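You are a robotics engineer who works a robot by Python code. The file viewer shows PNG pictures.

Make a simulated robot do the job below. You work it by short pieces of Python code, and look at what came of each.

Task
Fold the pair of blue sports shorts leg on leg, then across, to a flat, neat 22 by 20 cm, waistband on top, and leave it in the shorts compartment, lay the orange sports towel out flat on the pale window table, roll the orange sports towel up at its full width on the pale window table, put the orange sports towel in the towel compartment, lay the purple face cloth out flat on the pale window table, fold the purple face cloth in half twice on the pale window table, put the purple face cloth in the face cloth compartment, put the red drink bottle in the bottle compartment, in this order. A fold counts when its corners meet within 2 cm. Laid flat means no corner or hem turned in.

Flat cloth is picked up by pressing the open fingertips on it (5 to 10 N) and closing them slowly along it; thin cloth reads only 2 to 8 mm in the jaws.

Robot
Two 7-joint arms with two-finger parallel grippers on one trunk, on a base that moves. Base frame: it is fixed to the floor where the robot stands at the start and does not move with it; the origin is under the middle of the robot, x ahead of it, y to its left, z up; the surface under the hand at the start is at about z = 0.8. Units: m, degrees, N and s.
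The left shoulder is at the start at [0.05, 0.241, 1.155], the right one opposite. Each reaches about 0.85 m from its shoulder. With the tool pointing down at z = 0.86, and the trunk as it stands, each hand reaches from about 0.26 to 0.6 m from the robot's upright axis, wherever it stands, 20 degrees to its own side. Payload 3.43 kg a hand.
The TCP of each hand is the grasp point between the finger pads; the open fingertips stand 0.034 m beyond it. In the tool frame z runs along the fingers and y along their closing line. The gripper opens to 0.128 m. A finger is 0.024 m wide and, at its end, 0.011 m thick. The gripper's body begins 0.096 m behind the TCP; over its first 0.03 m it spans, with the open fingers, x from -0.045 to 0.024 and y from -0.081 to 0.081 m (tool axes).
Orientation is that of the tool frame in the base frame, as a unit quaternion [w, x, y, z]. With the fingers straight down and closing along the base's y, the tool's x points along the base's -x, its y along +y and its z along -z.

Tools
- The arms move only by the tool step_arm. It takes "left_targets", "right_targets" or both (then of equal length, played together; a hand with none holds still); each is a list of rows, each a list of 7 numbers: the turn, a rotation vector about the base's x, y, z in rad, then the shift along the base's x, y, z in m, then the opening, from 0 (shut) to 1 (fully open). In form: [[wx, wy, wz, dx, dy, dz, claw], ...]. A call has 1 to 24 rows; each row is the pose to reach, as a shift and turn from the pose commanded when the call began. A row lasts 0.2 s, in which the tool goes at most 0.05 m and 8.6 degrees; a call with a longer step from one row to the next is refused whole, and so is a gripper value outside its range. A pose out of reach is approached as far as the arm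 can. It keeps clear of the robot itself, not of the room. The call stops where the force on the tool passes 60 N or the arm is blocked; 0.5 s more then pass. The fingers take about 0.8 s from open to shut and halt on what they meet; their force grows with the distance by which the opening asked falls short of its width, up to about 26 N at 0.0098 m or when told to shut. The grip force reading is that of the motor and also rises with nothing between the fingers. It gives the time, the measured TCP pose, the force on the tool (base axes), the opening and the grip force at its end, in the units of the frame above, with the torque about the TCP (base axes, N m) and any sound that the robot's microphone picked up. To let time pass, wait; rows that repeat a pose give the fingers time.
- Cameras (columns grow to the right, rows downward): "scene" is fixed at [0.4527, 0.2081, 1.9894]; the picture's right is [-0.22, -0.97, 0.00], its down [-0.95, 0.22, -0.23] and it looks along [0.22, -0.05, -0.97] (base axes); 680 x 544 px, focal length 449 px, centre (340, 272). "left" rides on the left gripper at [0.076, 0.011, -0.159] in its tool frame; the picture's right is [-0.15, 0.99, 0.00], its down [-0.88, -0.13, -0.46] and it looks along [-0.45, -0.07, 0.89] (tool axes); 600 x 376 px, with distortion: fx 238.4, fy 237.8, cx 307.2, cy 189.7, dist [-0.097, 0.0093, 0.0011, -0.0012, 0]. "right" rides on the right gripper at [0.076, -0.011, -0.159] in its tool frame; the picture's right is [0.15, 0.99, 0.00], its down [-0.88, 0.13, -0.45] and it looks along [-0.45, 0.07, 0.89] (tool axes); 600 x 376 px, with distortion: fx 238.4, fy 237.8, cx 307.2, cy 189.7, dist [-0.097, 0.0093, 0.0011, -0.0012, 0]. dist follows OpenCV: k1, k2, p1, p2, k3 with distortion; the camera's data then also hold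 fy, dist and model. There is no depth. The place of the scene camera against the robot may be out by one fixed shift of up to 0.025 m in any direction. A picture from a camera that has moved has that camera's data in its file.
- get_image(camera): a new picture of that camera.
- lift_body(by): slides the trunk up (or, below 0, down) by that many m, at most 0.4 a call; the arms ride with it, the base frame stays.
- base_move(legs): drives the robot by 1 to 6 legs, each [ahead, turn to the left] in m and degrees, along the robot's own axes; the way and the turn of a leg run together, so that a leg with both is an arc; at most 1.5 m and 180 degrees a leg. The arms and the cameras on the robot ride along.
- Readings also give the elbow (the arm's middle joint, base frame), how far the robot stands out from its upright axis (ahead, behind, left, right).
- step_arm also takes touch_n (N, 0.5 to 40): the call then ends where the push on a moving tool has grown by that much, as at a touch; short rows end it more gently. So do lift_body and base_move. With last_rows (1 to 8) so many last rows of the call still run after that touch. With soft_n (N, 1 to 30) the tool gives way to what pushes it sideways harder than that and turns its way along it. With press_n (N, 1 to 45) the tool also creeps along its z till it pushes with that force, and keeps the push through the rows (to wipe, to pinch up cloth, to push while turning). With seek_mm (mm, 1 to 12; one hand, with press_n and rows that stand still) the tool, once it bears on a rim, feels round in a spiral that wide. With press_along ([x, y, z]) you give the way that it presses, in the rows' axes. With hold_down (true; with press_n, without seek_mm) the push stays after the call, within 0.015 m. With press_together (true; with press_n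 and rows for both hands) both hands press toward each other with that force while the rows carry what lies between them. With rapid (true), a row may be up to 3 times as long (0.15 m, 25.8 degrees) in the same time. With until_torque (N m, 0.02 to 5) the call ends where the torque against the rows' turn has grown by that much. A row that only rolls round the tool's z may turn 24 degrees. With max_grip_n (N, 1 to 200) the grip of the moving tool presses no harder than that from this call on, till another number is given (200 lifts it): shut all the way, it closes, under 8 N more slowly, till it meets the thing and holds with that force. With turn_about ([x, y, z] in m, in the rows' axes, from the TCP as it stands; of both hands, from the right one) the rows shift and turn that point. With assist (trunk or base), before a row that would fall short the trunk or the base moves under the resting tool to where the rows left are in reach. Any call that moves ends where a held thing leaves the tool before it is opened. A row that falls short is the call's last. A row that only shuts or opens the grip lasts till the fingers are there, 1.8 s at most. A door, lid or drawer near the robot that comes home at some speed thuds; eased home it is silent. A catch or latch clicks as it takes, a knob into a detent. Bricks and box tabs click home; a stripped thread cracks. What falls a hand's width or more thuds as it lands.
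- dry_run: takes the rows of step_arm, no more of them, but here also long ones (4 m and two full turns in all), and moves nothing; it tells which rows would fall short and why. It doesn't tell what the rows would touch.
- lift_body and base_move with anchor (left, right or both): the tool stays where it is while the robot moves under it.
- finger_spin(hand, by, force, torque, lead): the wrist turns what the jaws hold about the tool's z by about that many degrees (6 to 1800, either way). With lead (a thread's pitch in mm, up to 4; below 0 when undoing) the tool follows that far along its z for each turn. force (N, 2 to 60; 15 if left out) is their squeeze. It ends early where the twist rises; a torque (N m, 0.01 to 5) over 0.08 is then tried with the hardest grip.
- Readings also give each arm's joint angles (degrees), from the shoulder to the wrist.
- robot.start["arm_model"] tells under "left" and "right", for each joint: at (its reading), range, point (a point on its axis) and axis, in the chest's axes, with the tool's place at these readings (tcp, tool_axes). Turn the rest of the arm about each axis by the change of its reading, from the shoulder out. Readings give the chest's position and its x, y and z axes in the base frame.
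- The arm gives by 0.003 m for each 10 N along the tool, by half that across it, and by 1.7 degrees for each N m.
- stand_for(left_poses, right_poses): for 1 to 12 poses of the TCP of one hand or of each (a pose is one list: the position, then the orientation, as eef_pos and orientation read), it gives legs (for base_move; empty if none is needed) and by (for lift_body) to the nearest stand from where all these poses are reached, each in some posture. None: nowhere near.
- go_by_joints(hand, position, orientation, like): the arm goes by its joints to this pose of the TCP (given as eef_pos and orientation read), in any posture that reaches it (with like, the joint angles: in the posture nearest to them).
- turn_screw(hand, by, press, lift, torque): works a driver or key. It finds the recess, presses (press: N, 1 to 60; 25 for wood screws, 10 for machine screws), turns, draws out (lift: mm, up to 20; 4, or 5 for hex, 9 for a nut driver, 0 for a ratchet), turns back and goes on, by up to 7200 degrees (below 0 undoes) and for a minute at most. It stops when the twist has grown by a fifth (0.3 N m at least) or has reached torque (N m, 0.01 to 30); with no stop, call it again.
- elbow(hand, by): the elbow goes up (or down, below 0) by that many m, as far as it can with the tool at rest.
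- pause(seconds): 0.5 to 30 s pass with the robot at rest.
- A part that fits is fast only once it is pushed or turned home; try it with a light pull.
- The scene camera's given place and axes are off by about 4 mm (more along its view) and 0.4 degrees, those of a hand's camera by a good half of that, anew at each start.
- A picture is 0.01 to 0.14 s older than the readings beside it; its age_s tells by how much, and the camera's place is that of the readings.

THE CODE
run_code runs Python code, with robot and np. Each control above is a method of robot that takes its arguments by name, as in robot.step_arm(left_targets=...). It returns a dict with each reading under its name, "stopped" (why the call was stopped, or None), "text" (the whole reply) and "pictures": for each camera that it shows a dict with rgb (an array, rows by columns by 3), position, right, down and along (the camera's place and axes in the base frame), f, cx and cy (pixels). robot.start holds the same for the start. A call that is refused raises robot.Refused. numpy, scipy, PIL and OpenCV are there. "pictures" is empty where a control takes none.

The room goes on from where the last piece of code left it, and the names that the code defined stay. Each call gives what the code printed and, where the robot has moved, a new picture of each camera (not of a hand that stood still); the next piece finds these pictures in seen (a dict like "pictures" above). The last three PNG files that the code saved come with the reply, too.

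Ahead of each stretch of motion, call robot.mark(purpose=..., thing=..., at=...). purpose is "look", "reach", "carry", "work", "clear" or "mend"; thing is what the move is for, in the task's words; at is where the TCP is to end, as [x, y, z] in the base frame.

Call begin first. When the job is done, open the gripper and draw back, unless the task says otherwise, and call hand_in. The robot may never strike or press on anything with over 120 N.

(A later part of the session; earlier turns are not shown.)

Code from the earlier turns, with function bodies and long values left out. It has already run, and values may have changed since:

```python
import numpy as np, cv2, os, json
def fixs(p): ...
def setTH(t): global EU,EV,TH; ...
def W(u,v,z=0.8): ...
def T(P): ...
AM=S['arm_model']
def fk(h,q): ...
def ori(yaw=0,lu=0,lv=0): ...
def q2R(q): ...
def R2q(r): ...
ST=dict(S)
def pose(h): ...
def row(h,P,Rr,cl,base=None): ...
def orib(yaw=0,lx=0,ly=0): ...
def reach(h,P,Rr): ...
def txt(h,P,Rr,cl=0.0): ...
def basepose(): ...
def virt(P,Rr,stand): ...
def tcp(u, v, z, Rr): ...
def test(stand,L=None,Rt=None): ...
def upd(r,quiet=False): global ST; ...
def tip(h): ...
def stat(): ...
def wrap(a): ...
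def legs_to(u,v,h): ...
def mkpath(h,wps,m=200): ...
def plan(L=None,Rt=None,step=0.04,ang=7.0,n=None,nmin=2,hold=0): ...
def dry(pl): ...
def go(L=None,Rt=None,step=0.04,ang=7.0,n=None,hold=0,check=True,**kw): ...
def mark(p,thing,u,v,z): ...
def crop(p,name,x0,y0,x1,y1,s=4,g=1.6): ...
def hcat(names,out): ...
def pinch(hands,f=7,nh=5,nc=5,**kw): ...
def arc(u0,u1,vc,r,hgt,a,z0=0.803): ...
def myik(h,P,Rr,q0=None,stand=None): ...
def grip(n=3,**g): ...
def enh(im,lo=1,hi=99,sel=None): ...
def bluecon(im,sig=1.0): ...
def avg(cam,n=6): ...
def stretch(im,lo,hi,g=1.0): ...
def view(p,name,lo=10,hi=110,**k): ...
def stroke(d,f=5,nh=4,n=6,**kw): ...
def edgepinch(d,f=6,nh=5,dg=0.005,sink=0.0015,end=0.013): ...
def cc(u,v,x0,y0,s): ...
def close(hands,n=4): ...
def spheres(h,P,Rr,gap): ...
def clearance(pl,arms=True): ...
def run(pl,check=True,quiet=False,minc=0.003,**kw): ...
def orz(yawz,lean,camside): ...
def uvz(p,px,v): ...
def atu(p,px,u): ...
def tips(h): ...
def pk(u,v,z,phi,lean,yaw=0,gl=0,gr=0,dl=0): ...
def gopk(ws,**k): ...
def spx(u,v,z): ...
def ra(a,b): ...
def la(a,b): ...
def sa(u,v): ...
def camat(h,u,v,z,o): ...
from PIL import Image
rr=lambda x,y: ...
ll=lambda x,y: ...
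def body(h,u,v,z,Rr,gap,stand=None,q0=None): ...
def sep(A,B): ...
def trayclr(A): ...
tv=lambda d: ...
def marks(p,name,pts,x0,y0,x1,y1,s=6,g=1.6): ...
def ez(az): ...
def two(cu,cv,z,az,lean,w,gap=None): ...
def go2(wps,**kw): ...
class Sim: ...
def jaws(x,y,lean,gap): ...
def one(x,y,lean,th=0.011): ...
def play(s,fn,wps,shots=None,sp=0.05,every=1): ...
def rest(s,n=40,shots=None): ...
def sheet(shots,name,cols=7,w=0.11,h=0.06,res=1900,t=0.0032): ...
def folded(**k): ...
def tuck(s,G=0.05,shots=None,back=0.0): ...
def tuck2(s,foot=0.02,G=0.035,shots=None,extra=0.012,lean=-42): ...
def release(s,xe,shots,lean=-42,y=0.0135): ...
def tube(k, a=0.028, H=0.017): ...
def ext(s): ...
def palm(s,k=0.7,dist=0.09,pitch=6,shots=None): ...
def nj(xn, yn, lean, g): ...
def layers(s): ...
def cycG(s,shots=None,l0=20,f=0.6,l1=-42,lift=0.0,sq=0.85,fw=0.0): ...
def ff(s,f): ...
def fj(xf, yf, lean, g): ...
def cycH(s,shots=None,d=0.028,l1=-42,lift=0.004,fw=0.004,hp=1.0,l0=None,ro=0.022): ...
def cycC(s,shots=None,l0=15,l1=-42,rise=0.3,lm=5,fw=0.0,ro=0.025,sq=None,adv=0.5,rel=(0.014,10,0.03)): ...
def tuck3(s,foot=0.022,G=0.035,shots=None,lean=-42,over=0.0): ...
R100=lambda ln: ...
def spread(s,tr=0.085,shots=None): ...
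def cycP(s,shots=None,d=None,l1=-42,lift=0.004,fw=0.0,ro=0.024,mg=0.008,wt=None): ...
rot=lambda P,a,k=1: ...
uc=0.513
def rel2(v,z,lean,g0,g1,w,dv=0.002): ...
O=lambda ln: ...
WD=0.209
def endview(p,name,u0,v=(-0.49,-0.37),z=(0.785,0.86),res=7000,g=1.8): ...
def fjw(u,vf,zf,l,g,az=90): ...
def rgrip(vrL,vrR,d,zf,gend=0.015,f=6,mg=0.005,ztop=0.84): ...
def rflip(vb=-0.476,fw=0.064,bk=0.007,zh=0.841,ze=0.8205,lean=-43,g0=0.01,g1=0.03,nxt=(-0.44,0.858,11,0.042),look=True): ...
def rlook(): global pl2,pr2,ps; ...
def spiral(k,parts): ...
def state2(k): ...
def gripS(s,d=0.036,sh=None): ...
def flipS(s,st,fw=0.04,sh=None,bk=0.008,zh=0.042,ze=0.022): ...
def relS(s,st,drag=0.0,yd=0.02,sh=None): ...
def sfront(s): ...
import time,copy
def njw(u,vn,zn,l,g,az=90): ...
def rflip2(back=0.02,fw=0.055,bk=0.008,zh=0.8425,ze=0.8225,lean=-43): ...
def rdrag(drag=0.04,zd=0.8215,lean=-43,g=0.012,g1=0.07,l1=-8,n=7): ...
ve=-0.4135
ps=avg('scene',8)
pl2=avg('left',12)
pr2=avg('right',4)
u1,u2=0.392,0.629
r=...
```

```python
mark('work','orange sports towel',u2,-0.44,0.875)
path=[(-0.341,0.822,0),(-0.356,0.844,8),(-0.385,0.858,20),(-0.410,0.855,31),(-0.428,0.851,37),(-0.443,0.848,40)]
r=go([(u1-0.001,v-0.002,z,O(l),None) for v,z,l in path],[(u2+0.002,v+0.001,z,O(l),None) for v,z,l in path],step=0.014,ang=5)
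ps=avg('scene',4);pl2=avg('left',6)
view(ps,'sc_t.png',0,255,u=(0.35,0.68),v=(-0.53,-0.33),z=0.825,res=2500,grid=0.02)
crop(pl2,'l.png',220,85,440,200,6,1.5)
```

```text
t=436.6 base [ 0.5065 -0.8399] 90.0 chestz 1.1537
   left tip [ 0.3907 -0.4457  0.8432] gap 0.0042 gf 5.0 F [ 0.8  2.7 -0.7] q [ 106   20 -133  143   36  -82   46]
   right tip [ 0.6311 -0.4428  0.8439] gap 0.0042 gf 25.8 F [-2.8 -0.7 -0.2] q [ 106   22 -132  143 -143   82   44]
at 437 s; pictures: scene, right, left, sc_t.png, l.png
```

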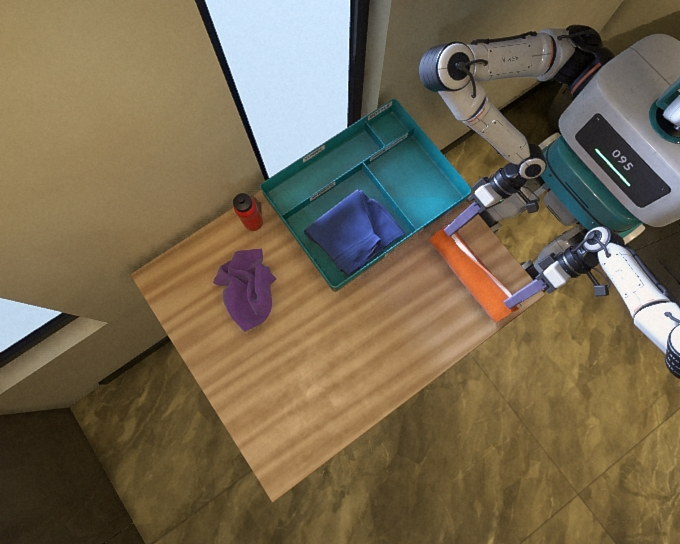

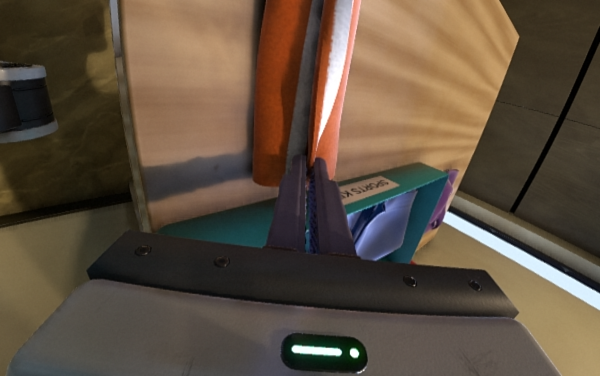

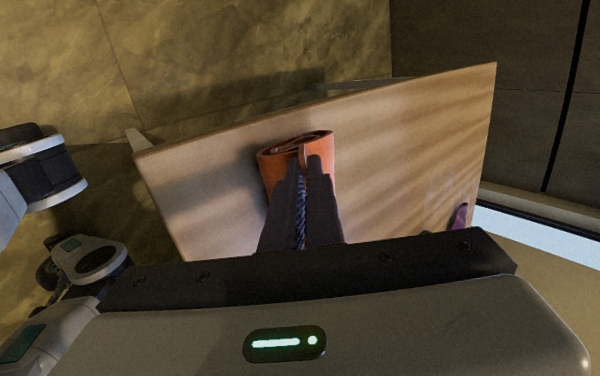

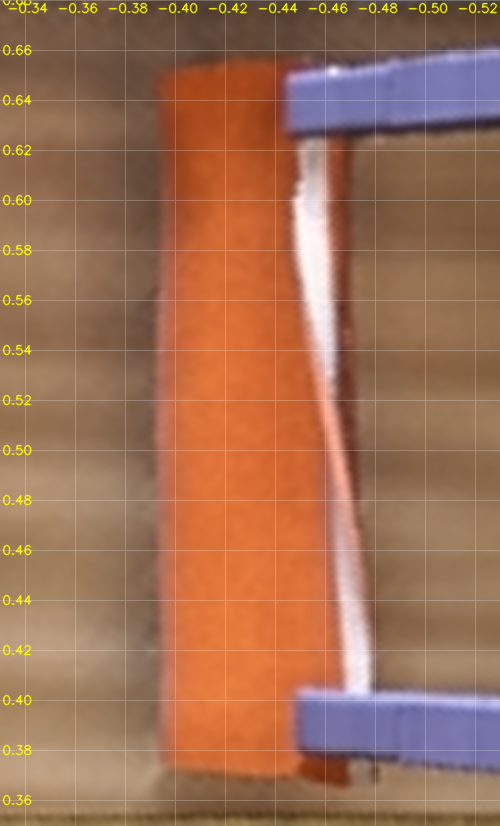

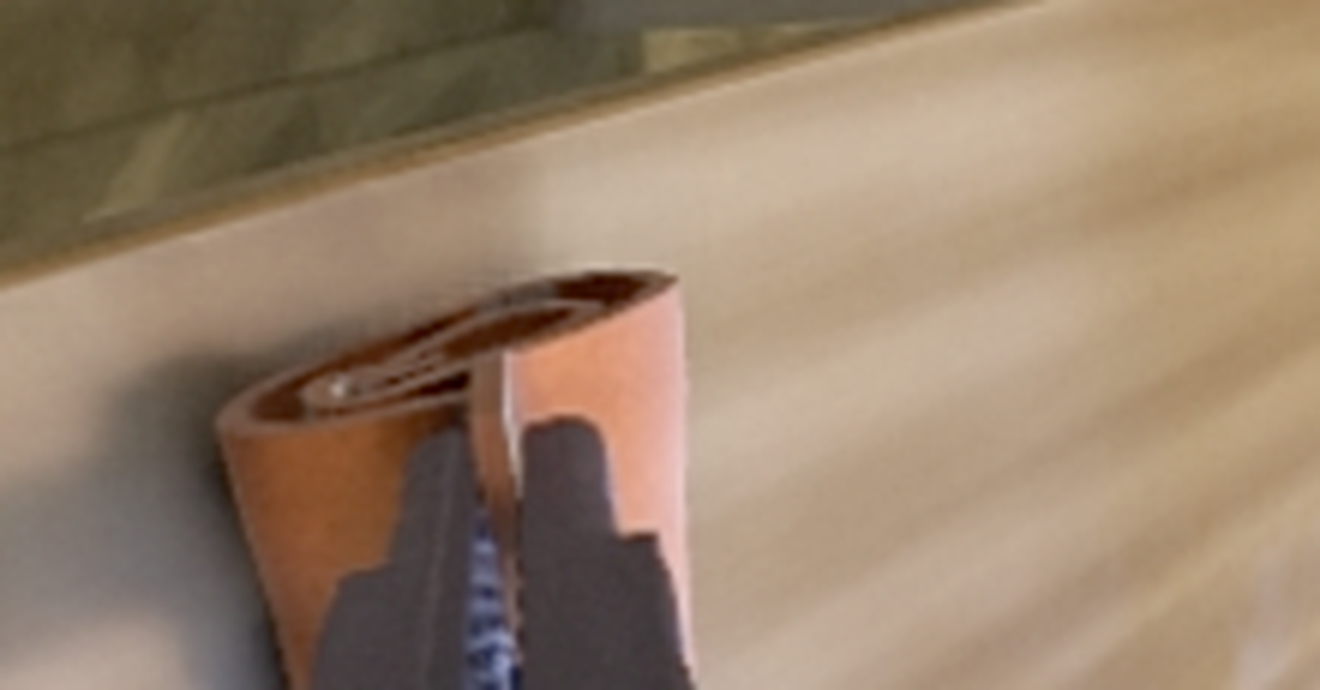

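```python
mark('clear','orange sports towel',u2,-0.48,0.93)
S=[(-0.4465,0.8435,40,0.016),(-0.447,0.8435,39.5,0.026),(-0.450,0.8435,38,0.026),(-0.460,0.8435,34,0.026),(-0.472,0.8435,29,0.026),(-0.485,0.845,24,0.026),(-0.497,0.849,19,0.026),(-0.505,0.858,15,0.026),(-0.507,0.874,11,0.026),(-0.503,0.89,8,0.026)]
pl={}
for h,u,dv in(('left',u1-0.001,-0.001),('right',u2+0.002,0.001)):
    w=[njw(u,x[0]+dv,x[1],x[2],(0.005 if i==0 else 0.016 if i==1 else x[3])) for i,x in enumerate(S)]
    pl[h]=[(tcp(*x[:4]),x[3],s_[3]/0.128) for x,s_ in zip(w,S)]
print(dry(pl))
r=run(pl)
ps=avg('scene',8);pl2=avg('left',10);pr2=avg('right',4)
view(ps,'sc_t.png',0,255,u=(0.35,0.68),v=(-0.53,-0.33),z=0.825,res=2800,grid=0.02)
crop(pl2,'l.png',260,85,480,200,6,1.5)
```

```text
every row is in reach
t=439.0 base [ 0.5065 -0.8399] 90.0 chestz 1.154
   left tip [ 0.3903 -0.4914  0.8918] gap 0.0261 gf 0.0 F [-0.8  1.  -1.4] q [ 121   32 -120  132   94  -65    3]
   right tip [ 0.6315 -0.4893  0.8925] gap 0.0264 gf 0.0 F [-0.4 -0.3  0.6] q [ 120   33 -119  132  -87   66    3]
at 439 s; pictures: scene, right, left, sc_t.png, l.png
```

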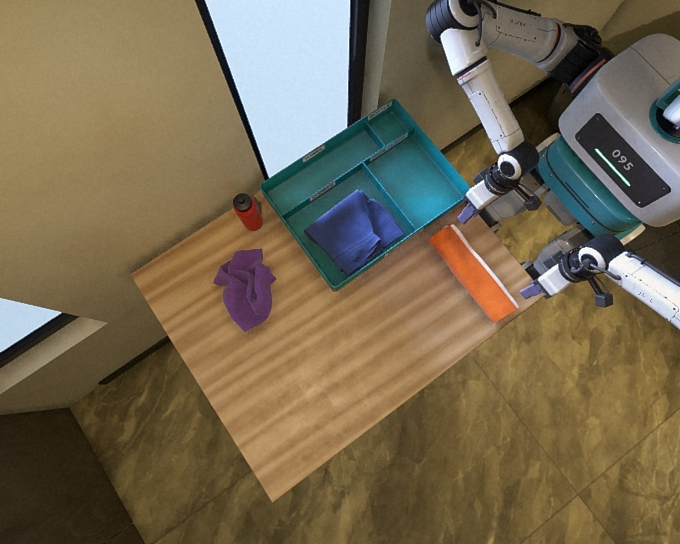

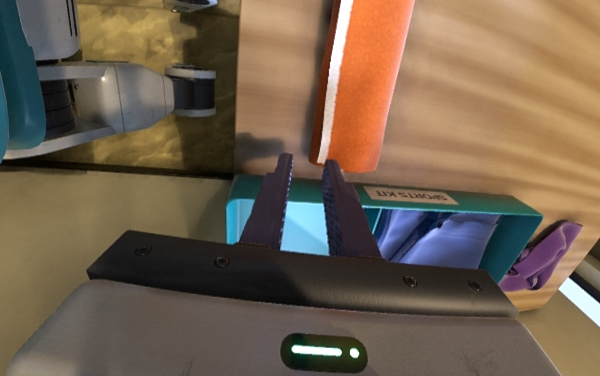

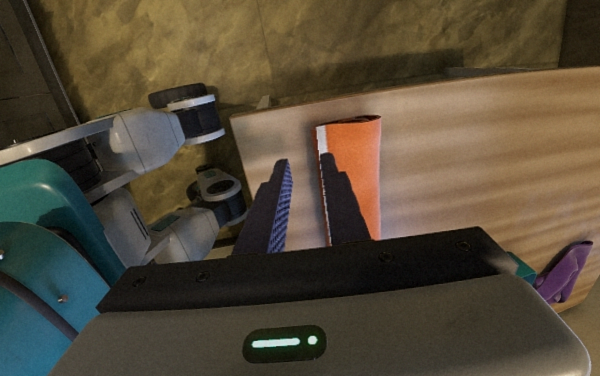

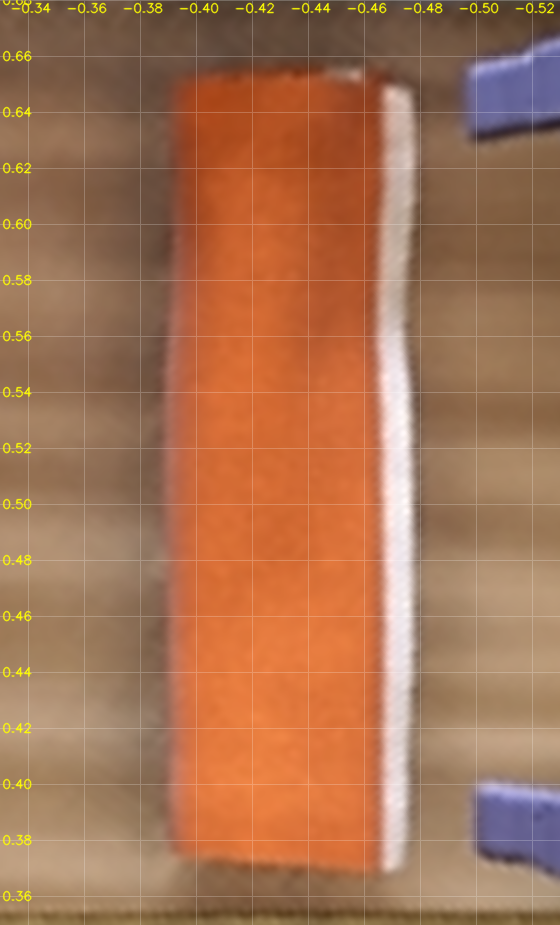

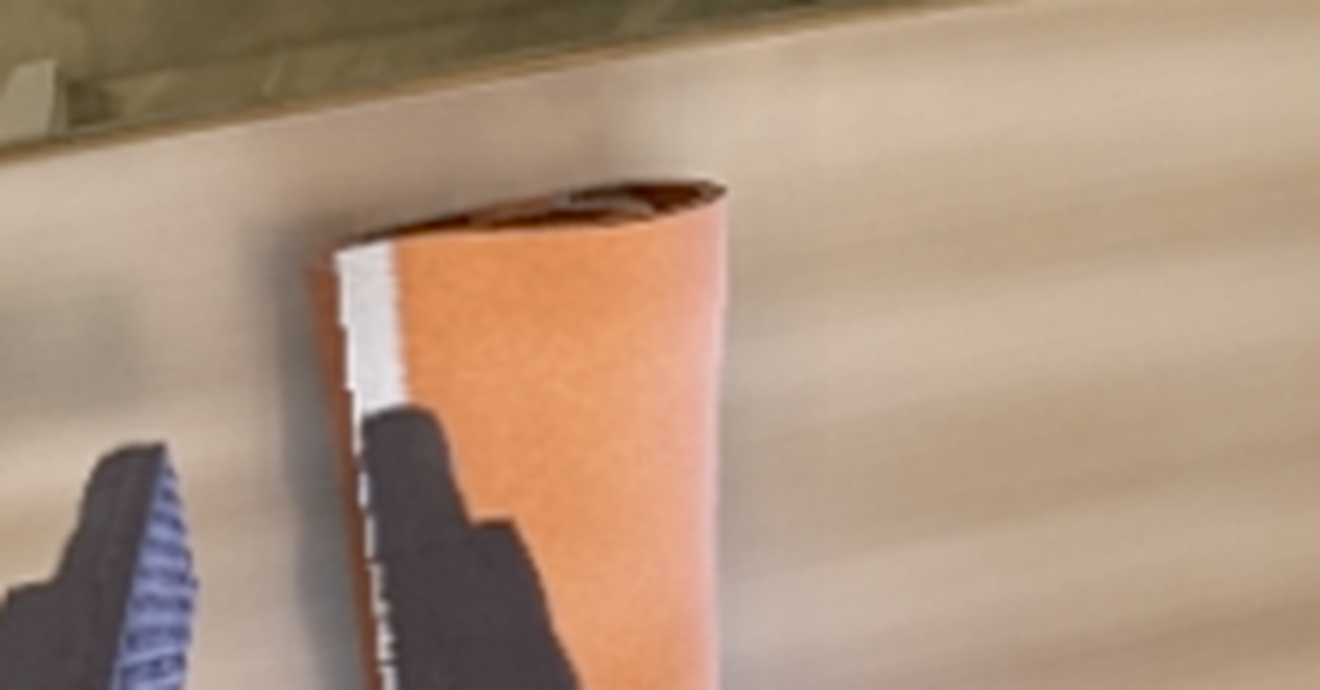

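```python
def stateW(k):
    # from the hem (on top, at the rear) inward
    s=Sim(**k);dl=0.0005;pos=np.array([0.0,0.040]);a=0.;pts=[pos.copy()]
    for l,r_ in((0.060,0.020),(0.036,0.018),(0.030,0.0158),(0.024,0.0135),(0.02,0.0115),(0.02,0.009),(0.05,0)):
        for i in range(int(l/dl)): pos=pos+dl*np.array([np.cos(a),np.sin(a)]);pts.append(pos)
        n=int(np.pi*r_/dl)
        for i in range(n): a-=np.pi/n;pos=pos+dl*np.array([np.cos(a+np.pi/n/2),np.sin(a+np.pi/n/2)]);pts.append(pos)
    pts=np.array(pts);S=0.455-np.arange(len(pts))*dl;q=np.arange(s.N)*s.ds
    s.x=np.c_[np.interp(q,S[::-1],pts[::-1,0]),np.interp(q,S[::-1],pts[::-1,1])+s.t/2];rest(s,80);return s
def box(s):
    m=s.x[:,1]>s.t*2.2;return s.x[m,0].min()-s.t/2,s.x[m,0].max()+s.t/2,s.x[:,1].max()+s.t/2
sh=[]
for k in [dict(N=46,c=0.015,cp=0.013,ky=20,mc=0.65,mt=0.4,t=0.0035),dict(N=46,c=0.02,cp=0.017,ky=20,mc=0.65,mt=0.4,t=0.0035),dict(N=46,c=0.017,cp=0.024,ky=10,mc=0.65,mt=0.4,t=0.0035)]:
    s=stateW(k);sh.append((s.x.copy(),[],s.turns()));print(np.round(box(s),3),round(s.turns(),2))
    for i in range(7):
        a,b,H=box(s);y=H-0.008
        play(s,jaws,[(a+0.018,H+0.01,0,0.002),(a+0.018,y,0,0.002),(a+0.118,y,0,0.002),(a+0.122,H+0.01,0,0.002)],None);rest(s,40,sh)
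        print('  ',np.round(box(s),3),round(box(s)[1]-box(s)[0],3),round(s.turns(),2))
sheet(sh,'a.png',cols=8,w=0.12,res=1500)
```

```text
[-0.007  0.084  0.025] 2.56
   [0.091 0.182 0.025] 0.091 2.54
   [0.189 0.28  0.025] 0.09 2.53
   [0.288 0.378 0.025] 0.09 2.52
   [0.387 0.477 0.026] 0.09 2.51
   [0.485 0.575 0.026] 0.09 2.51
   [0.583 0.672 0.026] 0.089 2.5
   [0.682 0.769 0.026] 0.087 2.5
[-0.007  0.081  0.035] 2.62
   [0.008 0.129 0.033] 0.121 2.62
   [0.027 0.131 0.043] 0.104 2.76
   [0.018 0.132 0.037] 0.113 2.6
   [0.032 0.129 0.043] 0.096 2.75
   [0.022 0.13  0.037] 0.108 2.59
   [0.032 0.14  0.038] 0.107 2.6
   [0.038 0.141 0.04 ] 0.103 2.59
[-0.006  0.083  0.031] 2.59
   [0.009 0.13  0.027] 0.121 2.62
   [0.083 0.193 0.027] 0.11 2.59
   [0.162 0.27  0.029] 0.108 2.59
   [0.239 0.347 0.029] 0.108 2.59
   [0.313 0.419 0.03 ] 0.106 2.61
   [0.377 0.474 0.032] 0.097 2.72
   [0.41  0.49  0.031] 0.08 3.05
at 439 s; pictures: a.png
```

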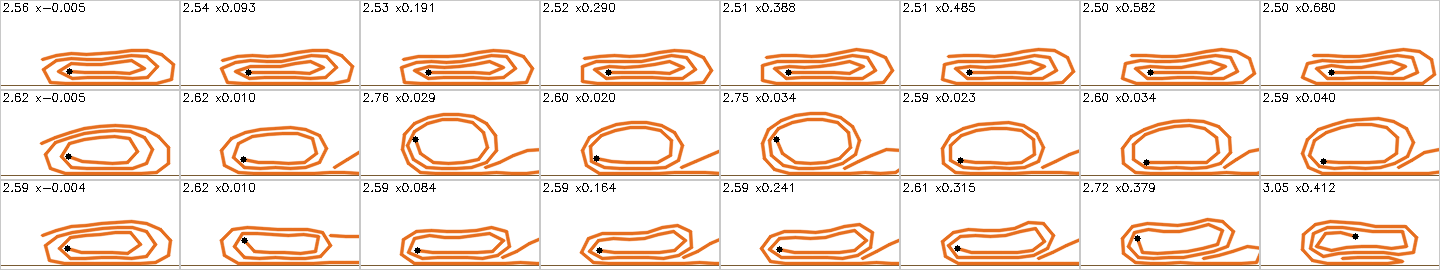

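```python
sh=[]
for k in [dict(N=46,c=0.02,cp=0.017,ky=20,mc=0.65,mt=0.4,t=0.0035),dict(N=46,c=0.017,cp=0.024,ky=10,mc=0.65,mt=0.4,t=0.0035)]:
    s0=stateW(k);print(np.round(box(s0),3))
    for ln,ge,rot_ in((0,0.04,0),(0,0.022,0),(14,0.04,0),(0,0.035,35)):
        s=copy.deepcopy(s0);a,b,H=box(s);g=b-a+0.016;xm=(a+b)/2;y=0.002+g/2*np.sin(np.radians(ln));sh.append((s.x.copy(),jaws(xm,y,ln,g),s.turns()))
        y2=0.002+ge/2*np.sin(np.radians(ln))
        play(s,jaws,[(xm,y,ln,g),(xm,y2,ln,ge)],sh)
        if rot_:
            play(s,jaws,[(xm,y2,ln,ge),(xm,0.024,rot_,ge),(xm,0.019,rot_,ge)],None);play(s,jaws,[(xm,0.019,rot_,ge),(xm,0.035,rot_,0.09)],sh)
        else: play(s,jaws,[(xm,y2,ln,ge),(xm,y,ln,g+0.01)],sh)
        rest(s,100,sh);print('  ',ln,ge,np.round(box(s),3),round(box(s)[1]-box(s)[0],3),round(s.turns(),2))
sheet(sh,'a.png',cols=8,w=0.13,h=0.09,res=1400)
```

```text
[-0.007  0.081  0.035]
   0 0.04 [-0.008  0.08   0.038] 0.088 2.62
   0 0.022 [-0.007  0.08   0.038] 0.087 2.6
   14 0.04 [-0.006  0.086  0.036] 0.092 2.62
   0 0.035 [-0.01   0.087  0.037] 0.098 2.67
[-0.006  0.083  0.031]
   0 0.04 [-0.006  0.08   0.034] 0.087 2.58
   0 0.022 [-0.009  0.079  0.033] 0.088 2.58
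   14 0.04 [-0.003  0.09   0.033] 0.092 2.63
   0 0.035 [-0.006  0.092  0.037] 0.098 2.11
at 439 s; pictures: a.png
```

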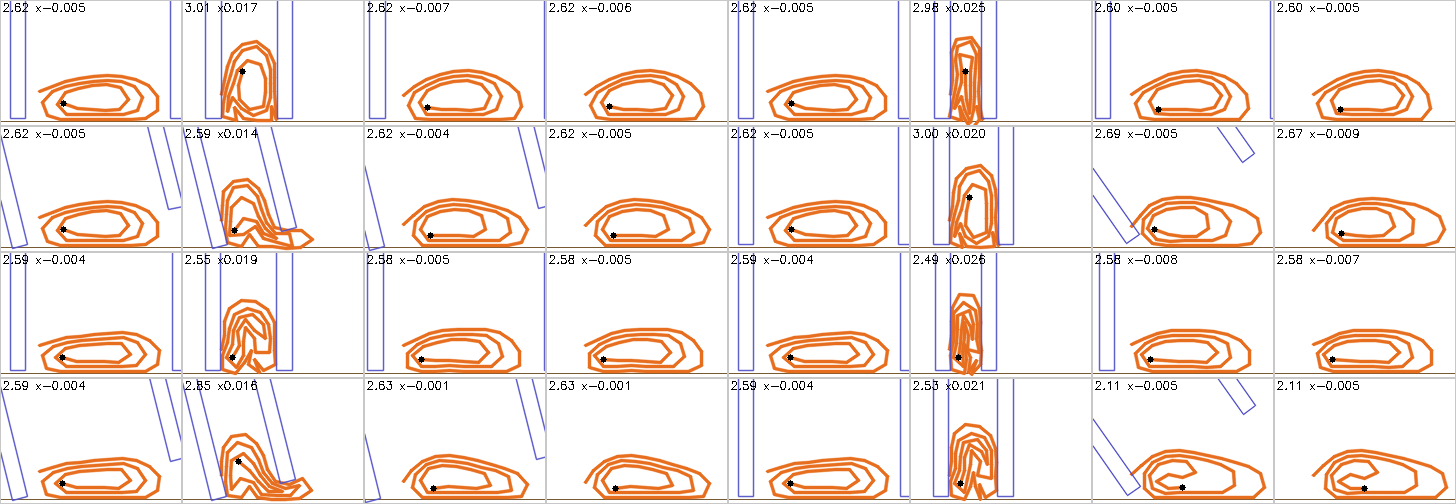

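```python
ps=avg('scene',10);pl2=avg('left',16);pr2=avg('right',8)
a=endview(pr2,None,0.652,v=(-0.49,-0.37),z=(0.785,0.87),res=6000);b=endview(pl2,None,0.373,v=(-0.49,-0.37),z=(0.785,0.87),res=6000)
Image.fromarray(np.hstack([a,b])).save('l.png')
view(ps,'a.png',0,200,u=(0.88,1.10),v=(-0.60,-0.06),z=0.854,res=2400,grid=0.02)
view(ps,'b.png',0,200,u=(0.88,1.10),v=(-0.60,-0.06),z=0.804,res=2400,grid=0.02)
Image.fromarray(np.vstack([np.array(Image.open(n)) for n in('a.png','b.png')])).save('sc_t.png')
print(T(pr2['position']),T(pl2['position']))
```

```text
[ 0.5538 -0.5271  1.0817] [ 0.3145 -0.5074  1.0846]
at 439 s; pictures: a.png, b.png, sc_t.png
```

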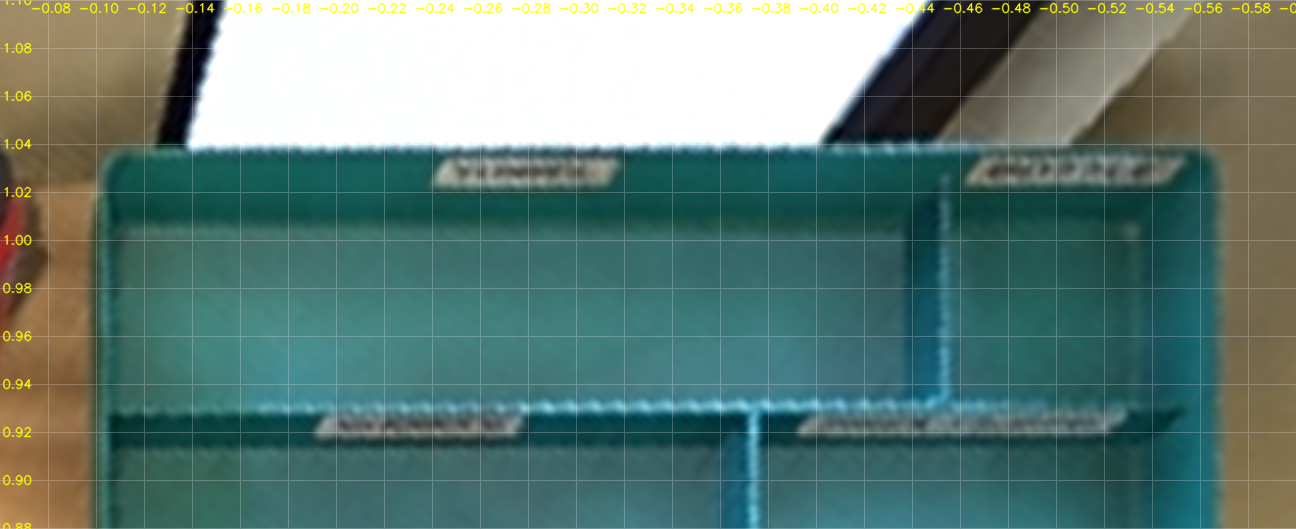

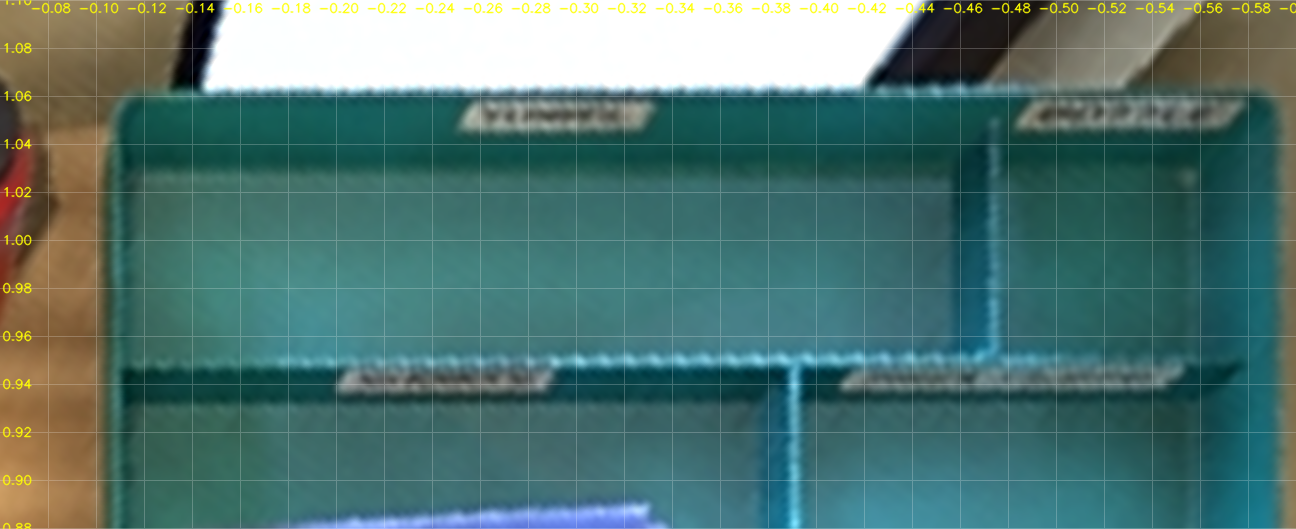

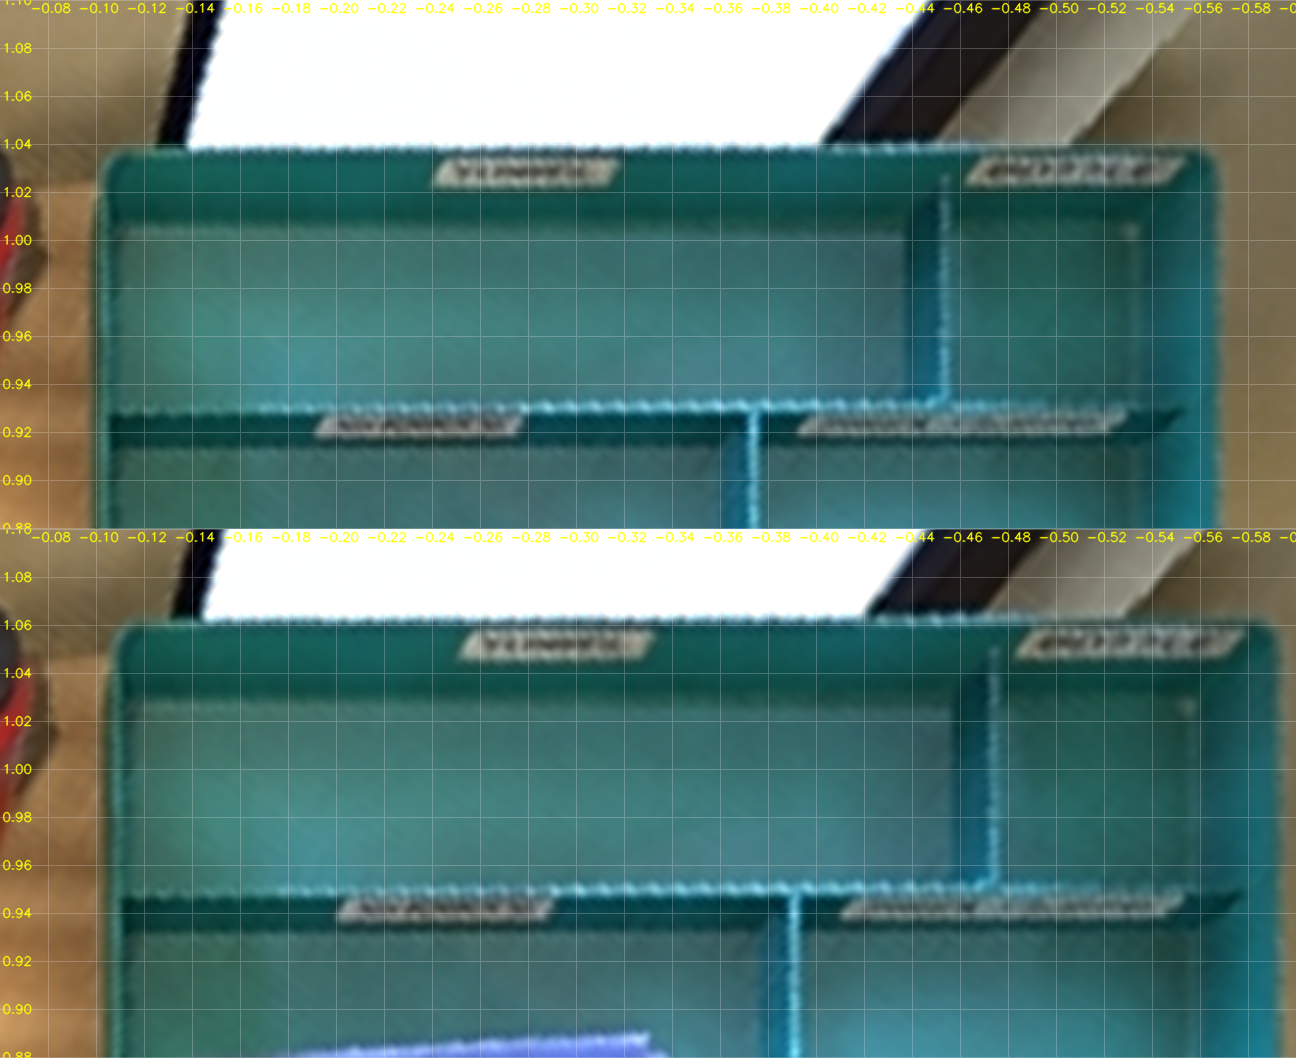

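View l.png

```text
The path l.png is not an absolute path, it should start with `/`. Maybe you meant /l.png?
```

```python
import os;print(os.getcwd())
Image.fromarray(np.hstack([a,b])).save('l2.png')
crop(pr2,'r.png',290,100,400,190,10,1.5)
```

```text
/workdir/runs/start0
at 439 s; pictures: l2.png, r.png
```

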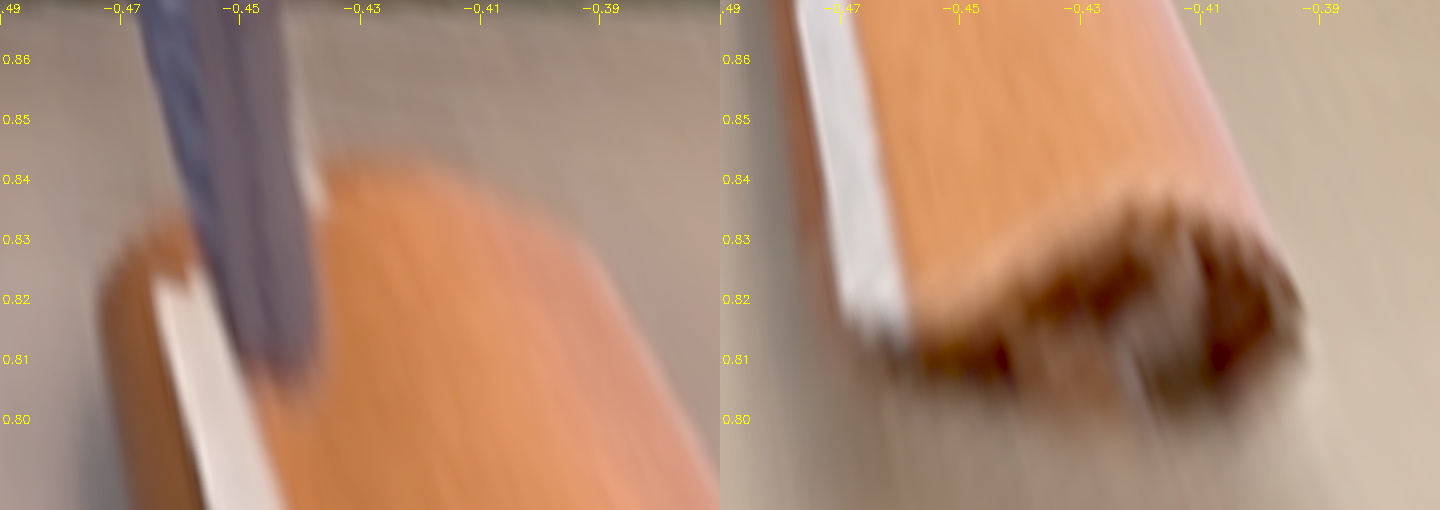

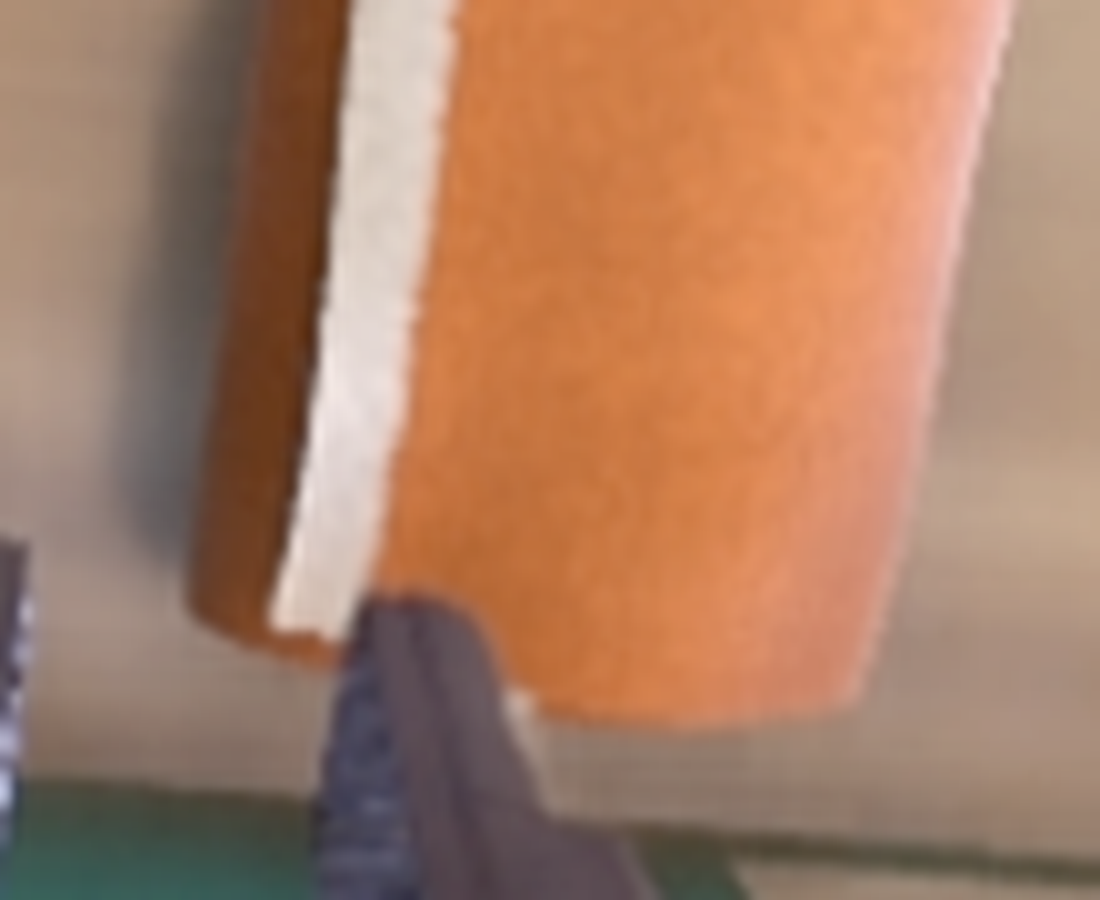

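```python
ua,ub=0.425,0.600;vm=-0.432
mark('work','orange sports towel',ub,vm,0.86)
wd=ub-ua;um=(ua+ub)/2
pl=plan(*[list(x) for x in zip(*[two(*w) for w in [(um,-0.455,0.882,90,4,0.20,0.075),(um,vm-0.001,0.856,90,0,wd,0.104),(um,vm,0.808,90,0,wd,0.104)]])],step=0.02)
print(clearance(pl),dry(pl))
r=run(pl)
if r is not None:
    S=[(0.808,0.092),(0.809,0.08),(0.812,0.068),(0.817,0.057),(0.822,0.048),(0.826,0.042),(0.827,0.042),(0.827,0.042),(0.827,0.05),(0.826,0.06),(0.825,0.07),(0.824,0.08),(0.824,0.092),(0.825,0.104),(0.83,0.104),(0.848,0.104),(0.868,0.104)]
    pl={h:[(tcp(u,vm,z,O(0)),O(0),g/0.128) for z,g in S] for h,u in(('left',ua),('right',ub))}
    r=run(pl)
ps=avg('scene',8);pl2=avg('left',10);pr2=avg('right',4)
view(ps,'sc_t.png',0,255,u=(0.35,0.68),v=(-0.53,-0.33),z=0.825,res=2800,grid=0.02)
crop(pl2,'l.png',230,85,410,200,7,1.5)
```

```text
(0.013, 4, (25, 28)) every row is in reach
t=440.9 base [ 0.5065 -0.8399] 90.0 chestz 1.1541
   left tip [ 0.4259 -0.432   0.8084] gap 0.1044 gf 0.1 F [-1.5 -0.6 -0.6] q [ 106   21 -123  107   98  -60  -11]
   right tip [ 0.6004 -0.432   0.8073] gap 0.1044 gf 0.1 F [ 0.6 -1.1  2.3] q [ 104   23 -122  108  -84   62  -11]
t=445.2 base [ 0.5065 -0.8399] 90.0 chestz 1.1547
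   left tip [ 0.4242 -0.4324  0.8675] gap 0.1038 gf 0.0 F [-2.  -0.  -1.3] q [ 111   24 -118  109  104  -67  -13]
   right tip [ 0.5995 -0.4324  0.8686] gap 0.1038 gf 0.1 F [-1.9 -1.3  0.2] q [ 111   25 -117  109  -77   68  -13]
at 445 s; pictures: scene, right, left, sc_t.png, l.png
```

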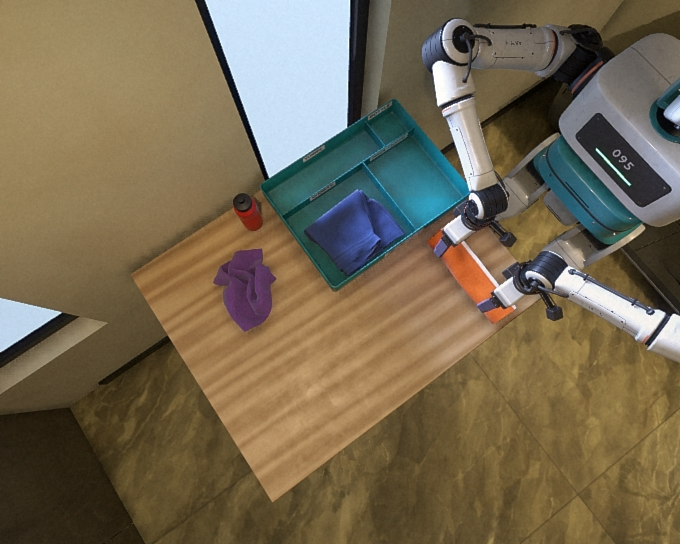

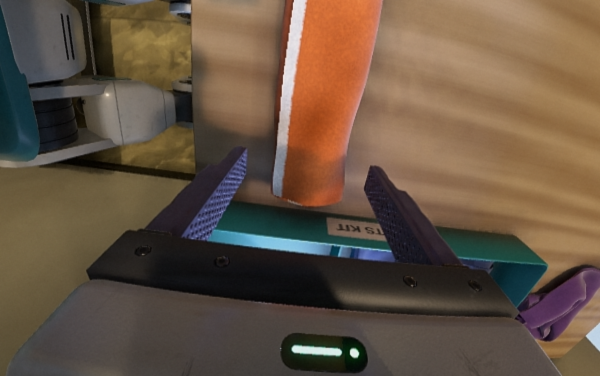

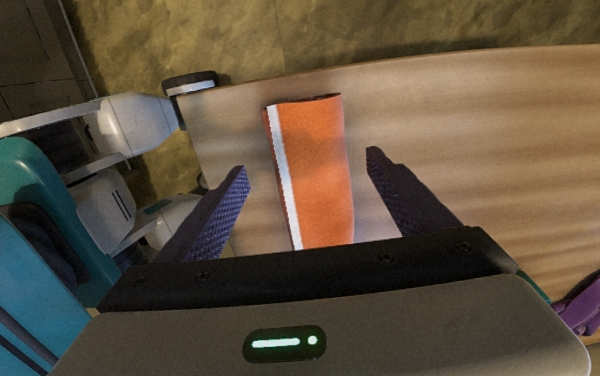

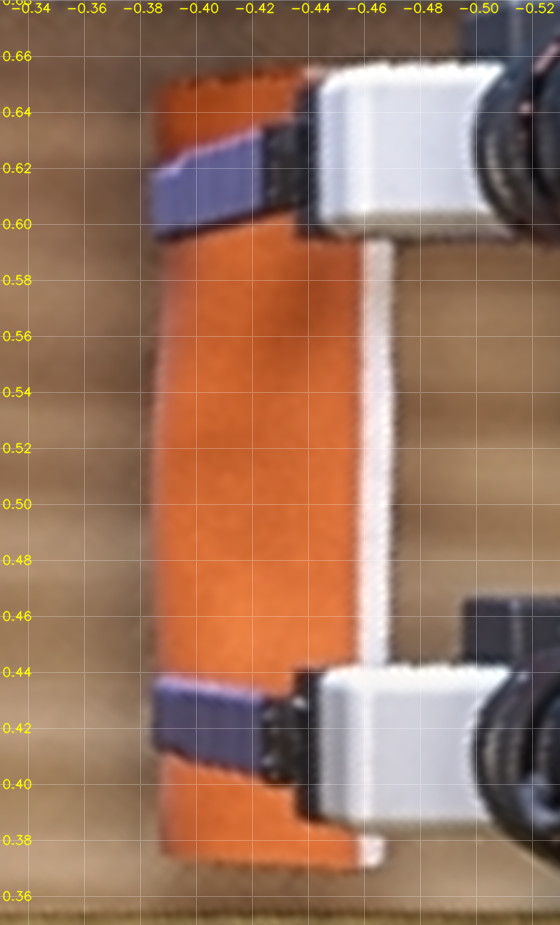

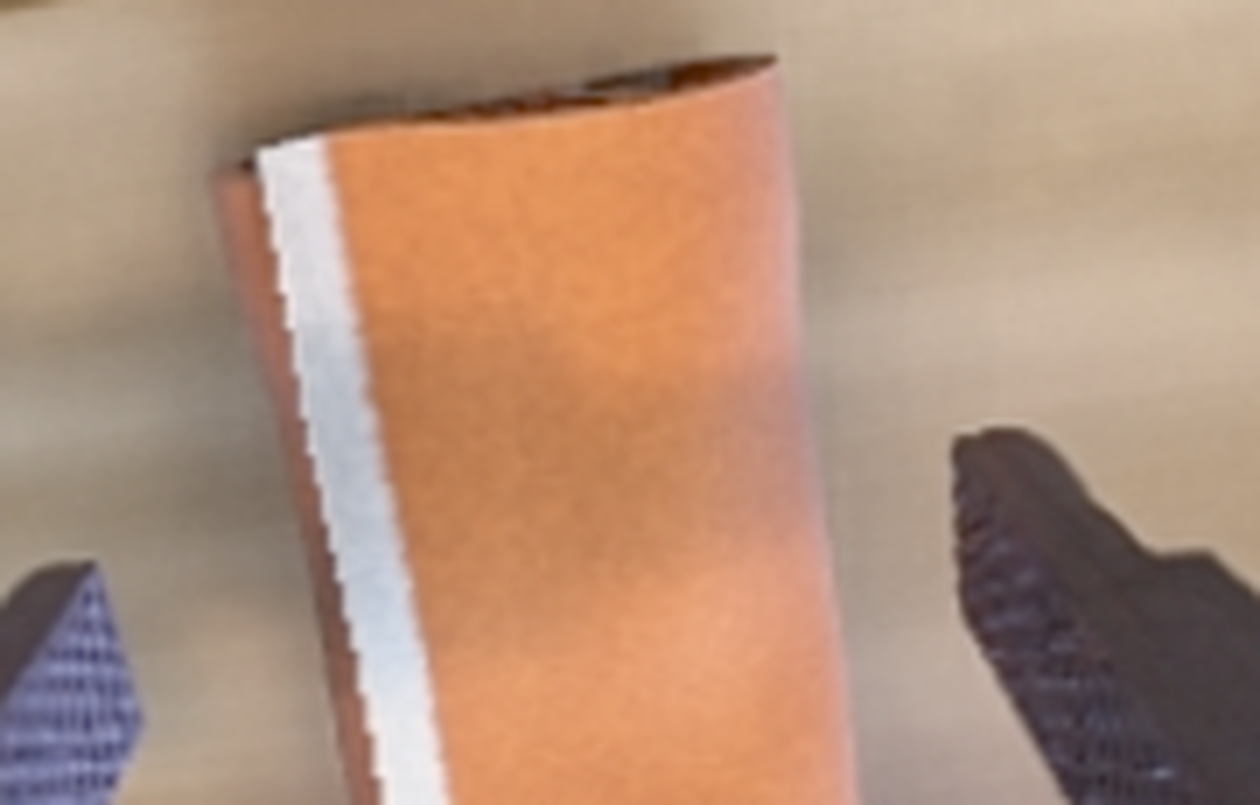

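```python
for az,ln in((0,12),(180,-12)):
    w=[(0.512,-0.428,0.82,O(0),0.02),(0.53,-0.425,0.92,O(0),0.02),(0.74,-0.37,0.95,orz((90+az)/2,ln/2,1),0.02),(0.96,-0.29,0.93,orz(az,ln,1),0.02),(0.985,-0.283,0.835,orz(az,ln,1),0.02)]
    pl=plan(None,w);print(az,len(pl['right']),dry(pl))
    q=None
    for P_,R_,c_ in pl['right'][::3]+pl['right'][-1:]:
        q,e,pts,d=myik('right',P_,R_,q)
    print(np.round(q),round(e,4),np.round(pts[[1,3,5]],3),round(d,3))
print(AM['right']['range'])
```

```text
0 27 right hand would fall short: row 5, 6, 7, 8, 9, 10, 11, 12 (row 5: the arm would meet the other arm; short by 0.053 m and 0.0 degrees; another posture of the arm reaches the last pose; with assist the robot looks for a place from which the rows are in reach)
[ 105.   45. -131.   63.  -78.   71.   14.] 0.0 [[ 0.748 -0.79   1.155]
 [ 0.957 -0.565  1.201]
 [ 0.929 -0.283  1.099]] 0.541
180 27 right hand would fall short: row 5, 6, 7, 8, 9, 10, 11, 12, 13 (row 5: the arm would meet the other arm; short by 0.053 m and 0.0 degrees; another posture of the arm reaches the last pose; with assist the robot looks for a place from which the rows are in reach)
[  98.   48. -117.   63.  -87.   77. -166.] 0.0 [[ 0.748 -0.79   1.155]
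 [ 0.967 -0.571  1.177]
 [ 0.929 -0.283  1.099]] 0.541
[[-66.0, 170.0], [-23.0, 147.0], [-147.0, 147.0], [2.0, 144.0], [-164.0, 164.0], [-115.0, 115.0], [-172.0, 172.0]]
at 445 s; pictures: scene
```

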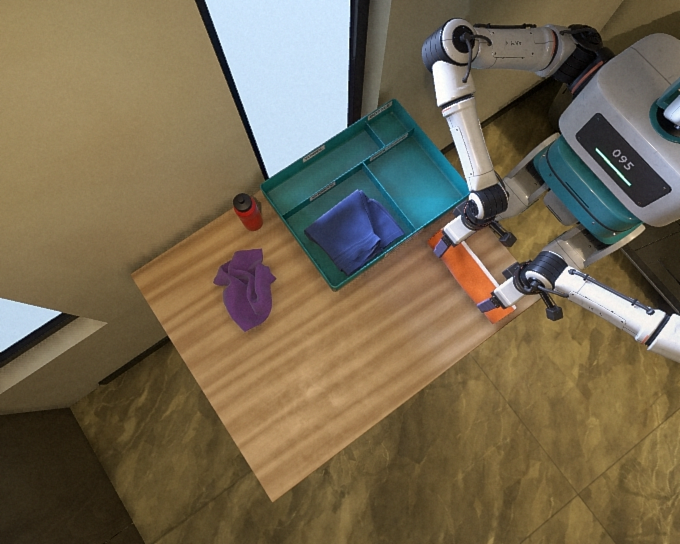

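```python
print(T(ST['right_elbow']),T(ST['left_elbow']))
vm=-0.428
mark('reach','orange sports towel',0.512,vm,0.842)
r=go([(0.37,-0.45,0.895,O(2),0.08),(0.31,-0.49,0.93,O(5),0.05),(0.28,-0.51,0.95,O(5),0.04)],[(0.55,vm-0.001,0.866,O(0),0.11),(0.517,vm,0.845,O(0),0.11),(0.512,vm,0.808,O(0),0.11)],step=0.025)
if r is not None:
    mark('carry','orange sports towel',0.978,-0.283,0.87)
    S=[(0.808,0.094),(0.809,0.08),(0.811,0.066),(0.815,0.053),(0.820,0.042),(0.824,0.032),(0.827,0.022),(0.828,0.0),(0.828,0.0),(0.828,0.0)]
    r=run({'right':[(tcp(0.512,vm,z,O(0)),O(0),g/0.128) for z,g in S]},max_grip_n=9)
    if ST['right_finger_gap']>0.008:
        r=go(None,[(0.513,vm+0.002,0.87,O(0),None),(0.54,-0.405,0.925,orz(85,1,1),None)],step=0.022)
ps=avg('scene',4)
view(ps,'sc_t.png',0,255,u=(0.33,0.75),v=(-0.56,-0.26),z=0.92,res=2000,grid=0.02)
```

```text
[ 0.8668 -0.5146  1.249 ] [ 0.1581 -0.5154  1.251 ]
t=447.2 base [ 0.5065 -0.8399] 90.0 chestz 1.154
   left tip [ 0.2807 -0.5096  0.9503] gap 0.0402 gf 0.0 F [-0.3  0.1 -2.2] q [ 132   60 -121  137  104  -79  -20]
   right tip [ 0.5116 -0.4277  0.8071] gap 0.1098 gf 0.0 F [-0.5 -0.4  2.1] q [ 102    8 -118   95  -79   63   -8]
t=449.7 base [ 0.5065 -0.8399] 90.0 chestz 1.154
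   left tip [ 0.2806 -0.5096  0.95  ] gap 0.0402 gf 0.1 F [-0.3  0.  -2. ] q [ 132   60 -121  136  104  -79  -20]
   right tip [ 0.5125 -0.4274  0.8289] gap 0.0768 gf 0.1 F [ 0.1 -0.5 -0.4] q [ 105    9 -117   97  -78   65   -8]
t=451.9 base [ 0.5065 -0.8399] 90.0 chestz 1.1538
   left tip [ 0.2806 -0.5096  0.95  ] gap 0.0402 gf 0.1 F [-0.4 -0.4 -1.8] q [ 132   60 -121  136  104  -79  -20]
   right tip [ 0.5403 -0.4052  0.925 ] gap 0.0441 gf 0.0 F [ 0.7 -0.6  0.2] q [ 114   15 -111   97  -69   74  -10]
at 454 s; pictures: scene, right, left, sc_t.png
```

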